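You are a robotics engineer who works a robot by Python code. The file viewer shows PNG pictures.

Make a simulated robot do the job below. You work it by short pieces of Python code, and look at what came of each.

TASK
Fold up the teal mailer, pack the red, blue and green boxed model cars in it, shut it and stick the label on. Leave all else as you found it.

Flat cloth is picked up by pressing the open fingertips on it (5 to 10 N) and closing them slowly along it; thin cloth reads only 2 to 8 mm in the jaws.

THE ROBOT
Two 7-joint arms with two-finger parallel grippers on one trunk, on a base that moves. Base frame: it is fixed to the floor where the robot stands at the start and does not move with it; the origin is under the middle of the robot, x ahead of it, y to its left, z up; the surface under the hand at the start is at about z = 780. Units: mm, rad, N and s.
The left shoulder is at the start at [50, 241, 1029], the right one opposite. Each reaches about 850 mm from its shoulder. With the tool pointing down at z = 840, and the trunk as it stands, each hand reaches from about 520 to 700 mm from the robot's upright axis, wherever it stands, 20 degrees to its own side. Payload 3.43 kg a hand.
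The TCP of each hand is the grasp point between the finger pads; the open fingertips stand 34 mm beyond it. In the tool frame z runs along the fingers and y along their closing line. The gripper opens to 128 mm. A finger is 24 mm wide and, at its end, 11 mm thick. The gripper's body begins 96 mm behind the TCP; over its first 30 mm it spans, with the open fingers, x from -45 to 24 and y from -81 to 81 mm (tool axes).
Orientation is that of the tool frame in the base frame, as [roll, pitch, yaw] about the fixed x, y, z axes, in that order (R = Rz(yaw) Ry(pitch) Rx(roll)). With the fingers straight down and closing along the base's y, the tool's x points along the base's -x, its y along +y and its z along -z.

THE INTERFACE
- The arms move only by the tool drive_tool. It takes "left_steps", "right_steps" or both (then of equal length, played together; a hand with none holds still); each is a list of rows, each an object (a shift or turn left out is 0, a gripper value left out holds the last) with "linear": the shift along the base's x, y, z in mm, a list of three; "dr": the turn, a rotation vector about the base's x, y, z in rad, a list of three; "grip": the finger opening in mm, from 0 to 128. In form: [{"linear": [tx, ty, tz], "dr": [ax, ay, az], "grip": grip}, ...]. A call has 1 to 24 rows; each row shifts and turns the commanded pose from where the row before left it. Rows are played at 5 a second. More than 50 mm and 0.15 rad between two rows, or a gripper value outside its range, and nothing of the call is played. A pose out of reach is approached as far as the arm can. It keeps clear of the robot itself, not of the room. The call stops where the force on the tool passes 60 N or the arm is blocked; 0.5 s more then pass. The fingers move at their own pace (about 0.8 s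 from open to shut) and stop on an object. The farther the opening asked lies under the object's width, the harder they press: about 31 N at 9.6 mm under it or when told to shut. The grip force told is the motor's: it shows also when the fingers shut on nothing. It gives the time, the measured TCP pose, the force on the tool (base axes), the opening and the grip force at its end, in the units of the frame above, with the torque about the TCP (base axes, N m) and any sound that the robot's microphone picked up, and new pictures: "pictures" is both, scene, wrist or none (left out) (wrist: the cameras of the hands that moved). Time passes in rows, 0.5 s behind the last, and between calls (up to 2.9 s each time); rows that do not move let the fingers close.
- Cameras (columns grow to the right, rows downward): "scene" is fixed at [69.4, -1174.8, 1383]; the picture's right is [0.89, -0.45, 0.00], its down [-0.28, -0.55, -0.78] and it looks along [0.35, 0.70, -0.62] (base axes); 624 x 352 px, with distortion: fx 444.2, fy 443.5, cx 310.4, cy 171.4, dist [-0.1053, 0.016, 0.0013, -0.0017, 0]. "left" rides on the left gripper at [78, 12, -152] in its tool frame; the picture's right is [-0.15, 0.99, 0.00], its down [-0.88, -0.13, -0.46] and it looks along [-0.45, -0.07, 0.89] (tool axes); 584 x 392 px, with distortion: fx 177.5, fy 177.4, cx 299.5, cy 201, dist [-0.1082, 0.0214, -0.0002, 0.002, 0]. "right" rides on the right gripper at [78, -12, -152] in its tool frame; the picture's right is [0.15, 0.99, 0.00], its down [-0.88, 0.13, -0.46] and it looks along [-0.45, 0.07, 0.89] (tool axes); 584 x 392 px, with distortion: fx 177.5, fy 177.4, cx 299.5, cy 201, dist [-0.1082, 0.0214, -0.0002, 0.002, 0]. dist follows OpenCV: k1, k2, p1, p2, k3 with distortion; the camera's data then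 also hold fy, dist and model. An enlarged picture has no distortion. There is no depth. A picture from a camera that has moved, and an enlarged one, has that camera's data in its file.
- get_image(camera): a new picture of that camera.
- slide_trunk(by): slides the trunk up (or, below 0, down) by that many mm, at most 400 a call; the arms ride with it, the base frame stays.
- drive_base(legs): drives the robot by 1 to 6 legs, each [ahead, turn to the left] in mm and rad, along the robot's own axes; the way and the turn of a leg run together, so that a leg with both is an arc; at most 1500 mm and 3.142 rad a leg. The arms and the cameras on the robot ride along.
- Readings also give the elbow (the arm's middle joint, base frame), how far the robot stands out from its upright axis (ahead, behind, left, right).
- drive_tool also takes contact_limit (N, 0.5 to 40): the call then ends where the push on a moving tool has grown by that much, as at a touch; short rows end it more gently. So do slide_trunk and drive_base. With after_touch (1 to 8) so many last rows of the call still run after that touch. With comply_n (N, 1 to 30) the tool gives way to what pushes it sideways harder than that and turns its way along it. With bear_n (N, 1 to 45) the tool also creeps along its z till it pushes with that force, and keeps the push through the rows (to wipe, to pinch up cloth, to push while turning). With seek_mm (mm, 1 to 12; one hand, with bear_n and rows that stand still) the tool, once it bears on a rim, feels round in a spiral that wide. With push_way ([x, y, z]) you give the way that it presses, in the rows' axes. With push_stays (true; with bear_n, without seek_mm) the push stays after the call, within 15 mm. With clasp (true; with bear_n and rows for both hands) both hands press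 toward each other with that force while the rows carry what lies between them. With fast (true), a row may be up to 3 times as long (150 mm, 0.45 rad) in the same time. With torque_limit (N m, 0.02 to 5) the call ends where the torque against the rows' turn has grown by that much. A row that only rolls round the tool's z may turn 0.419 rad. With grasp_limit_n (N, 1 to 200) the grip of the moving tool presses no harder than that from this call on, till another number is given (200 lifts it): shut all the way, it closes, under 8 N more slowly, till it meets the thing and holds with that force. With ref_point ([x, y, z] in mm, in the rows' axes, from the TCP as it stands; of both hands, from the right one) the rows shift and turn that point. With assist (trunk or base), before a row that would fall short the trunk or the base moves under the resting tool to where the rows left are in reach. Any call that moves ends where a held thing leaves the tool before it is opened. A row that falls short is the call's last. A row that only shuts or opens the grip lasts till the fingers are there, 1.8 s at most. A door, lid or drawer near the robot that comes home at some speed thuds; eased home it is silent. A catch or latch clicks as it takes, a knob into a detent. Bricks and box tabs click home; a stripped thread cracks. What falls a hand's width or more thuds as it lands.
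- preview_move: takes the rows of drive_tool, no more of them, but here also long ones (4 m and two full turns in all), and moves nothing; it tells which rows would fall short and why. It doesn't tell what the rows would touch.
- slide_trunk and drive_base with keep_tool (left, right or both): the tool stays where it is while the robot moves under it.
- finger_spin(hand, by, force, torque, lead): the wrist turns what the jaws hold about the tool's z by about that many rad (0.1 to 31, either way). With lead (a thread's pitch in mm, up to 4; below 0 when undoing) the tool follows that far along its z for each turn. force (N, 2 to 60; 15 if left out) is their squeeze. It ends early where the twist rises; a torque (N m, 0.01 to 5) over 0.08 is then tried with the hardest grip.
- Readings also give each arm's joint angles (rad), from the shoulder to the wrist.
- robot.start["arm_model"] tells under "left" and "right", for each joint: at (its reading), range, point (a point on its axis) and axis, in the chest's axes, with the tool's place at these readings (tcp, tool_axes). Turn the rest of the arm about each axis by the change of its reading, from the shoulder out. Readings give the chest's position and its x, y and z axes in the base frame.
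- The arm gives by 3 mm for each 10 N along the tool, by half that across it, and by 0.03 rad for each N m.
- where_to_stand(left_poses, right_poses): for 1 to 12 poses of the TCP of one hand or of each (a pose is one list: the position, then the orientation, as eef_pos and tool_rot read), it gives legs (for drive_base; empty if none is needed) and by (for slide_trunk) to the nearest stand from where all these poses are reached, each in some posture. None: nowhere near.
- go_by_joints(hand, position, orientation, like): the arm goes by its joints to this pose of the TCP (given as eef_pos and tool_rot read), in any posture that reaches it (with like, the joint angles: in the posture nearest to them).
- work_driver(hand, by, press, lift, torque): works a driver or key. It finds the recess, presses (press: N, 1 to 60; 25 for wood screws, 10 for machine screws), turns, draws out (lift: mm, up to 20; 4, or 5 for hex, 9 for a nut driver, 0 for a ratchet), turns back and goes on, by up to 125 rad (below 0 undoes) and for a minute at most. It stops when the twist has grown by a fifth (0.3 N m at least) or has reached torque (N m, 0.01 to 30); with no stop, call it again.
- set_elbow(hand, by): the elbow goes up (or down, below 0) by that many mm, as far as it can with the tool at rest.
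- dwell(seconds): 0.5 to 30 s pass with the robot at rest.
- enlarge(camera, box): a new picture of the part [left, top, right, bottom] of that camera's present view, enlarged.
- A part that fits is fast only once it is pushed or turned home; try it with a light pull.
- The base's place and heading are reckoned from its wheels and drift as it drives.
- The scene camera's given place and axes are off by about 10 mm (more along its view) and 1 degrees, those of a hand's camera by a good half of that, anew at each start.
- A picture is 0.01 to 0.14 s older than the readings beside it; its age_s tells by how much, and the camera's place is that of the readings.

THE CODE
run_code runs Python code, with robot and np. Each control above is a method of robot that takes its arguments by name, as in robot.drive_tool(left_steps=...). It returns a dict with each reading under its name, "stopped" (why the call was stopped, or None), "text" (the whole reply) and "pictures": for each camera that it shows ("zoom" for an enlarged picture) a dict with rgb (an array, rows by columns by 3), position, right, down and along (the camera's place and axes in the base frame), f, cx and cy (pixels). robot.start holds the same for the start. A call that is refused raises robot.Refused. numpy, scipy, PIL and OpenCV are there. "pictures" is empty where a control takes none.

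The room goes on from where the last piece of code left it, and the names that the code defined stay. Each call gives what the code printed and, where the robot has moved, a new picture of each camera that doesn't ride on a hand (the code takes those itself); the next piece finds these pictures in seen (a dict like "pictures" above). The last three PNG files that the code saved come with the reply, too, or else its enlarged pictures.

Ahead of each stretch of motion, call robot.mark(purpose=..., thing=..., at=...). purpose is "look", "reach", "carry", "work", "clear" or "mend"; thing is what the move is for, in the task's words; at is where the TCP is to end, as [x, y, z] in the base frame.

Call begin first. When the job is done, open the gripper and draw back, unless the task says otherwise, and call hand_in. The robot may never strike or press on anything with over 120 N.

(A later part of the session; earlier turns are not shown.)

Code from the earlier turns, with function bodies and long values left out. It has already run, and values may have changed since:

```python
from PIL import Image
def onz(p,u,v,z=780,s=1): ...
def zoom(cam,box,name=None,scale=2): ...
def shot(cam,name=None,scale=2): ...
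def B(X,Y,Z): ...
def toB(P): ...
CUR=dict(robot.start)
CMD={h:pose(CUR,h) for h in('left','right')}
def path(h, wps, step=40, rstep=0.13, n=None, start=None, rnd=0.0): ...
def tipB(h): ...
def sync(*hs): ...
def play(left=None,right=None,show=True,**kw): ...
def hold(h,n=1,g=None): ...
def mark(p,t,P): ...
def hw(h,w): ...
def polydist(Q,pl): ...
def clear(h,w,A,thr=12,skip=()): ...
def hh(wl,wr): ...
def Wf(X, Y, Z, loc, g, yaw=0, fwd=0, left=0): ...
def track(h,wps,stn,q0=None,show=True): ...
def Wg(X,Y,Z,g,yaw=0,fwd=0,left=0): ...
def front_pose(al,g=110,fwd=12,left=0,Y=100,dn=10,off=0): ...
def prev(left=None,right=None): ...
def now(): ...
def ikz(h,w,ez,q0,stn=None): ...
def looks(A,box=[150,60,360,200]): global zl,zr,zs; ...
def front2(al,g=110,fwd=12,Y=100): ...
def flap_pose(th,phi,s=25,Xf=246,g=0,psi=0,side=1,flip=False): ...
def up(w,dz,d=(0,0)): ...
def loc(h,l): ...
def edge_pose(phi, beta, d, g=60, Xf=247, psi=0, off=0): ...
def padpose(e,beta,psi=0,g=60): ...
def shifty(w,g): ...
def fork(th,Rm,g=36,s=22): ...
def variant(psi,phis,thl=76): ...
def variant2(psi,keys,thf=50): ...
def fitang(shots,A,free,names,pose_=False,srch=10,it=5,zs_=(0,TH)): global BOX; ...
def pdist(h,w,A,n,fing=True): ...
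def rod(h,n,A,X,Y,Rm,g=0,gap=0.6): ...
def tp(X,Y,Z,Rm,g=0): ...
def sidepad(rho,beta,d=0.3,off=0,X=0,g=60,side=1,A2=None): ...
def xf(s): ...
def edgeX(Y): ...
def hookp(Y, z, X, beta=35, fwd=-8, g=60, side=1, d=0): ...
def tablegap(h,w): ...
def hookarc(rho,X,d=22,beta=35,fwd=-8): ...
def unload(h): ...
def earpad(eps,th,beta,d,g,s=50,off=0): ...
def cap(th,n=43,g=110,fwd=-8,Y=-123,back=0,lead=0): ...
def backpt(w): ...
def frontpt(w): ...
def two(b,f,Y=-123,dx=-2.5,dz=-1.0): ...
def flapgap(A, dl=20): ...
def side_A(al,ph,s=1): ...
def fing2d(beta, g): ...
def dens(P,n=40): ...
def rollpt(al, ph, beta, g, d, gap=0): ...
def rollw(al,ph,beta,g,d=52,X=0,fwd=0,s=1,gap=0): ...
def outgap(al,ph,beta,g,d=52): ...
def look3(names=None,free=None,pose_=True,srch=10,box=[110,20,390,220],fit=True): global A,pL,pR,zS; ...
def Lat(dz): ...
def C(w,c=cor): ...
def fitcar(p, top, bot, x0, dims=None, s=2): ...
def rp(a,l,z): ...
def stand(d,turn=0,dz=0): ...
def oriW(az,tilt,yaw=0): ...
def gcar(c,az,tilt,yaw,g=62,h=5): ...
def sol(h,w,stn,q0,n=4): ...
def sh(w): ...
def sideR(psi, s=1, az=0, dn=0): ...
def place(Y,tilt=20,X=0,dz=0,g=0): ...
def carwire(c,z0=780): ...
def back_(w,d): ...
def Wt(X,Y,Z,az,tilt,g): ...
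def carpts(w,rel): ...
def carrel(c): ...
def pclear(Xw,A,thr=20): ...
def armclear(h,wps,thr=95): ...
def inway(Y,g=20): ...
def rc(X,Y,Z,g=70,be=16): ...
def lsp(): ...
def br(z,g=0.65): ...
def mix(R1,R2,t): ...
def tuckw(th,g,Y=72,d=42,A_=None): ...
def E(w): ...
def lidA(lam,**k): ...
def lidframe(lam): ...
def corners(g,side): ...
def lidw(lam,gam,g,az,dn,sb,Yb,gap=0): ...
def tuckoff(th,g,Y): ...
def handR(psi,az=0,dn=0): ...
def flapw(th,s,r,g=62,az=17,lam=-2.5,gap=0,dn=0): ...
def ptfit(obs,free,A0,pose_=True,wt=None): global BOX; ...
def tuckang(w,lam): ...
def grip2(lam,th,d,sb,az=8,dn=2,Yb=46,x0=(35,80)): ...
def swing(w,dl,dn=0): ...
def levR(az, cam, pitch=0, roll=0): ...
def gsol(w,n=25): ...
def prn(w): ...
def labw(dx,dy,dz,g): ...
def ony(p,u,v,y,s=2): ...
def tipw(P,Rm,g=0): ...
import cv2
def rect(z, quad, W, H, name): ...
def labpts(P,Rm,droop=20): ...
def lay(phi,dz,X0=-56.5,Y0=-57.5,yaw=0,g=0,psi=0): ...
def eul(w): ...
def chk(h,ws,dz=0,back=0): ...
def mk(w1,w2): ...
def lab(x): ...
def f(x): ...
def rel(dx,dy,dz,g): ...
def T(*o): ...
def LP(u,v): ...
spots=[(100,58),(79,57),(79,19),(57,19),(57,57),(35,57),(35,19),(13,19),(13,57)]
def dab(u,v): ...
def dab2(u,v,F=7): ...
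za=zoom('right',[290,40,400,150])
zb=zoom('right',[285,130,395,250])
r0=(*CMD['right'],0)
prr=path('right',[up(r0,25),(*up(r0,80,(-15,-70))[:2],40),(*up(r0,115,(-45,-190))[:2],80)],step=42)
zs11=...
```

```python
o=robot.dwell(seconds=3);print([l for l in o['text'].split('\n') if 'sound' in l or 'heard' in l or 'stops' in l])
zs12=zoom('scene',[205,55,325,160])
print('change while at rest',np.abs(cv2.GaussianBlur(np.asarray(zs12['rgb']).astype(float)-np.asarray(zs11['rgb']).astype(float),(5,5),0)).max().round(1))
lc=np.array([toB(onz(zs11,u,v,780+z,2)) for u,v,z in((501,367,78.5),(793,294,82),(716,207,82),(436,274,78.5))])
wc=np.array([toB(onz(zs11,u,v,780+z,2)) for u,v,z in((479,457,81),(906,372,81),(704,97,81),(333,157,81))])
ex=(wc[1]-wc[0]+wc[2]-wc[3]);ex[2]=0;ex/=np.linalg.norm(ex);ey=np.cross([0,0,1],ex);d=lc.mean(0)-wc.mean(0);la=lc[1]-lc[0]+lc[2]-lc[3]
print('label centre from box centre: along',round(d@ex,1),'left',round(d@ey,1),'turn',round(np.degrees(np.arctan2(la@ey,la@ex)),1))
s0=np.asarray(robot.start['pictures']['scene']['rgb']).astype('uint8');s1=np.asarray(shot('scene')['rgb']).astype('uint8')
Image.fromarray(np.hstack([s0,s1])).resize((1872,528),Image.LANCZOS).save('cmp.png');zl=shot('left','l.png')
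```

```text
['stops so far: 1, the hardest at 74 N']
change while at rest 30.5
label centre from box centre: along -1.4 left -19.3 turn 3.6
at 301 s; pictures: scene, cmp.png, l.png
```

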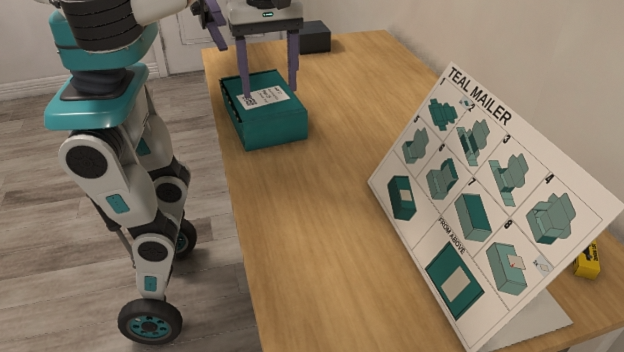

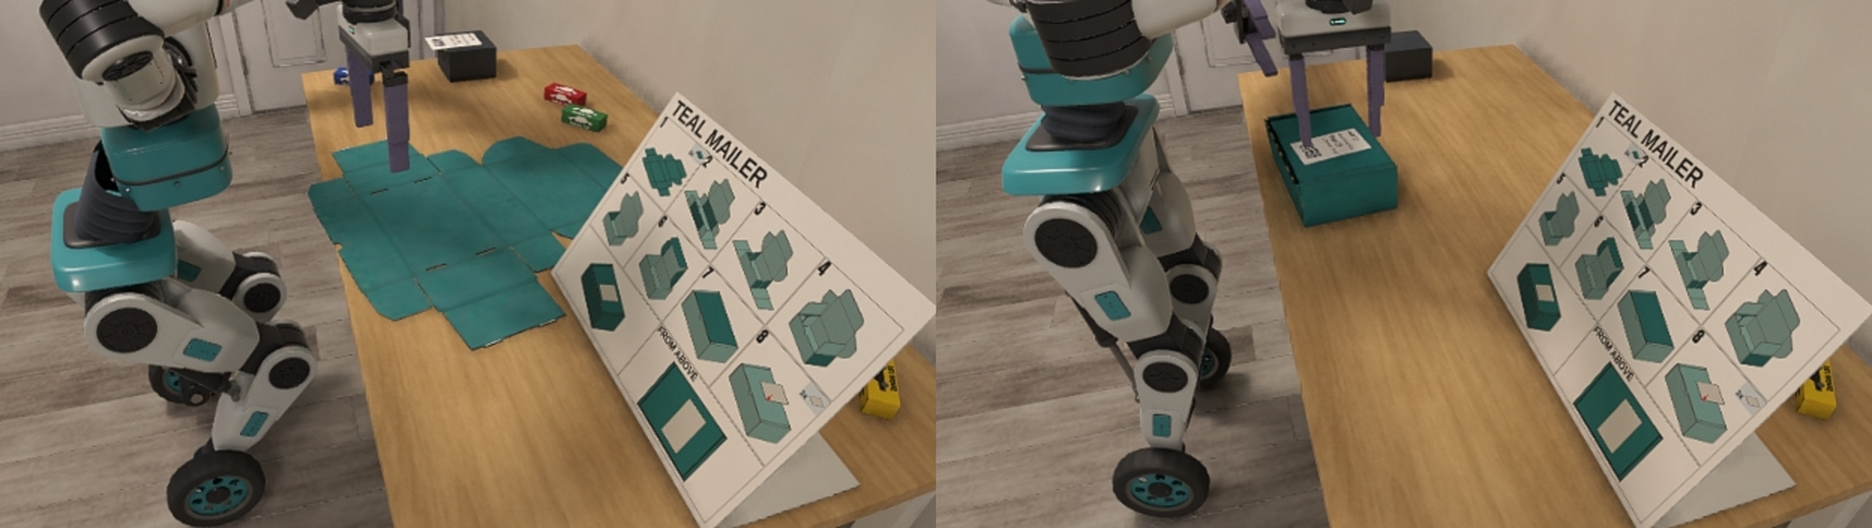

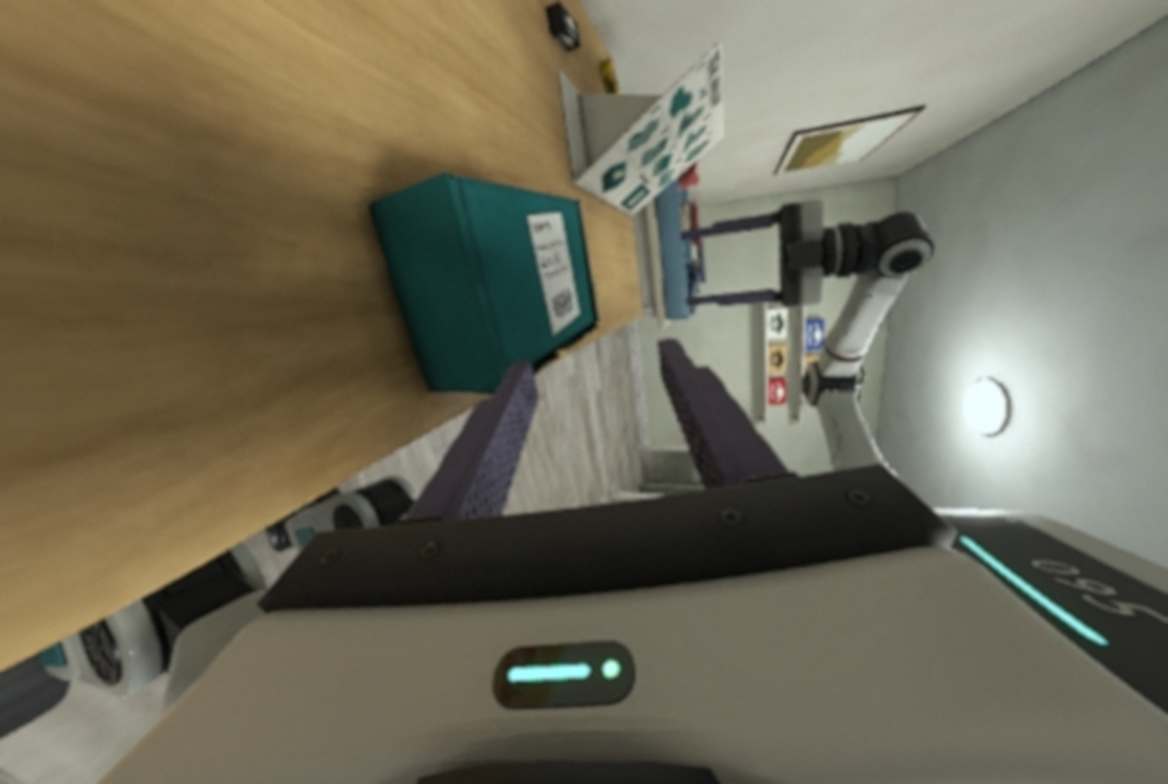

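```python
D=np.abs(cv2.GaussianBlur(np.asarray(zs12['rgb']).astype(float)-np.asarray(zs11['rgb']).astype(float),(5,5),0)).max(2)
Image.fromarray(np.hstack([np.asarray(zs12['rgb']).astype('uint8'),np.repeat(np.clip(D*8,0,255).astype('uint8')[...,None],3,2)])).resize((1872,528)).save('d.png')
```

```text
at 301 s; pictures: d.png
```

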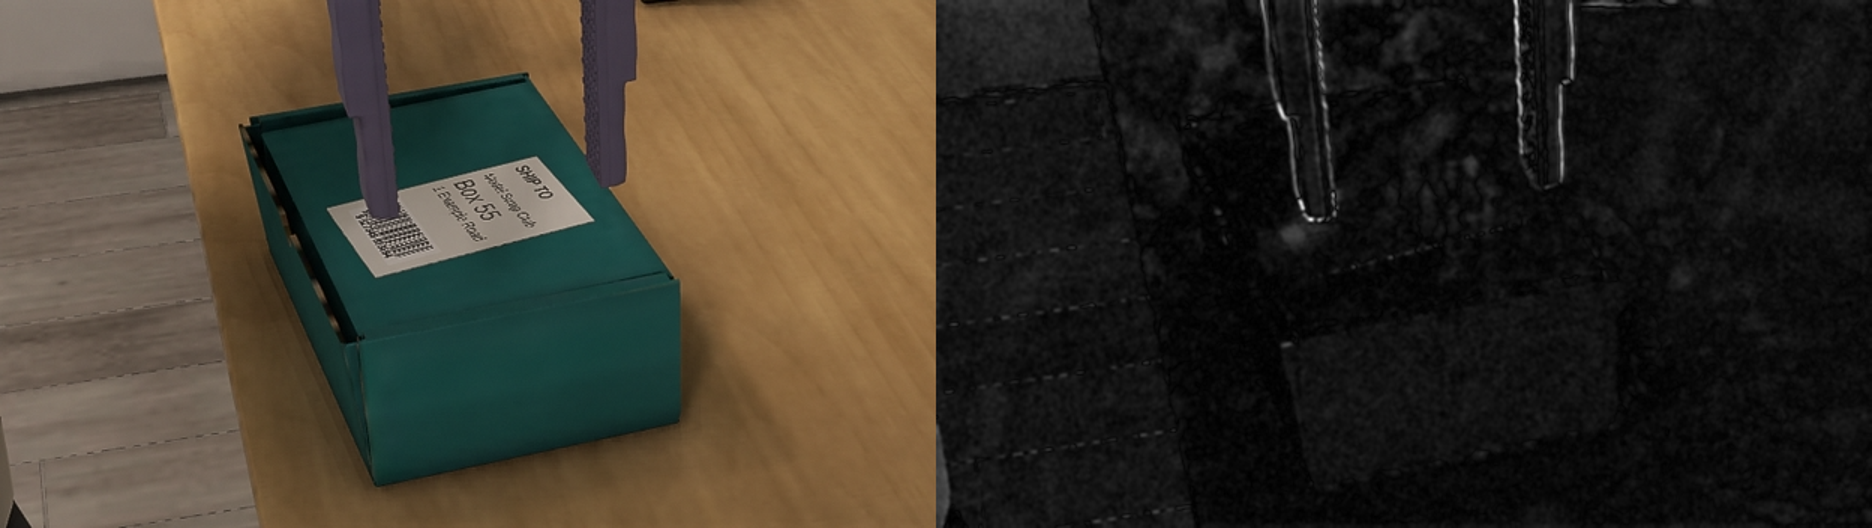

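Request:
hand_in()

```text
Handed in.
```

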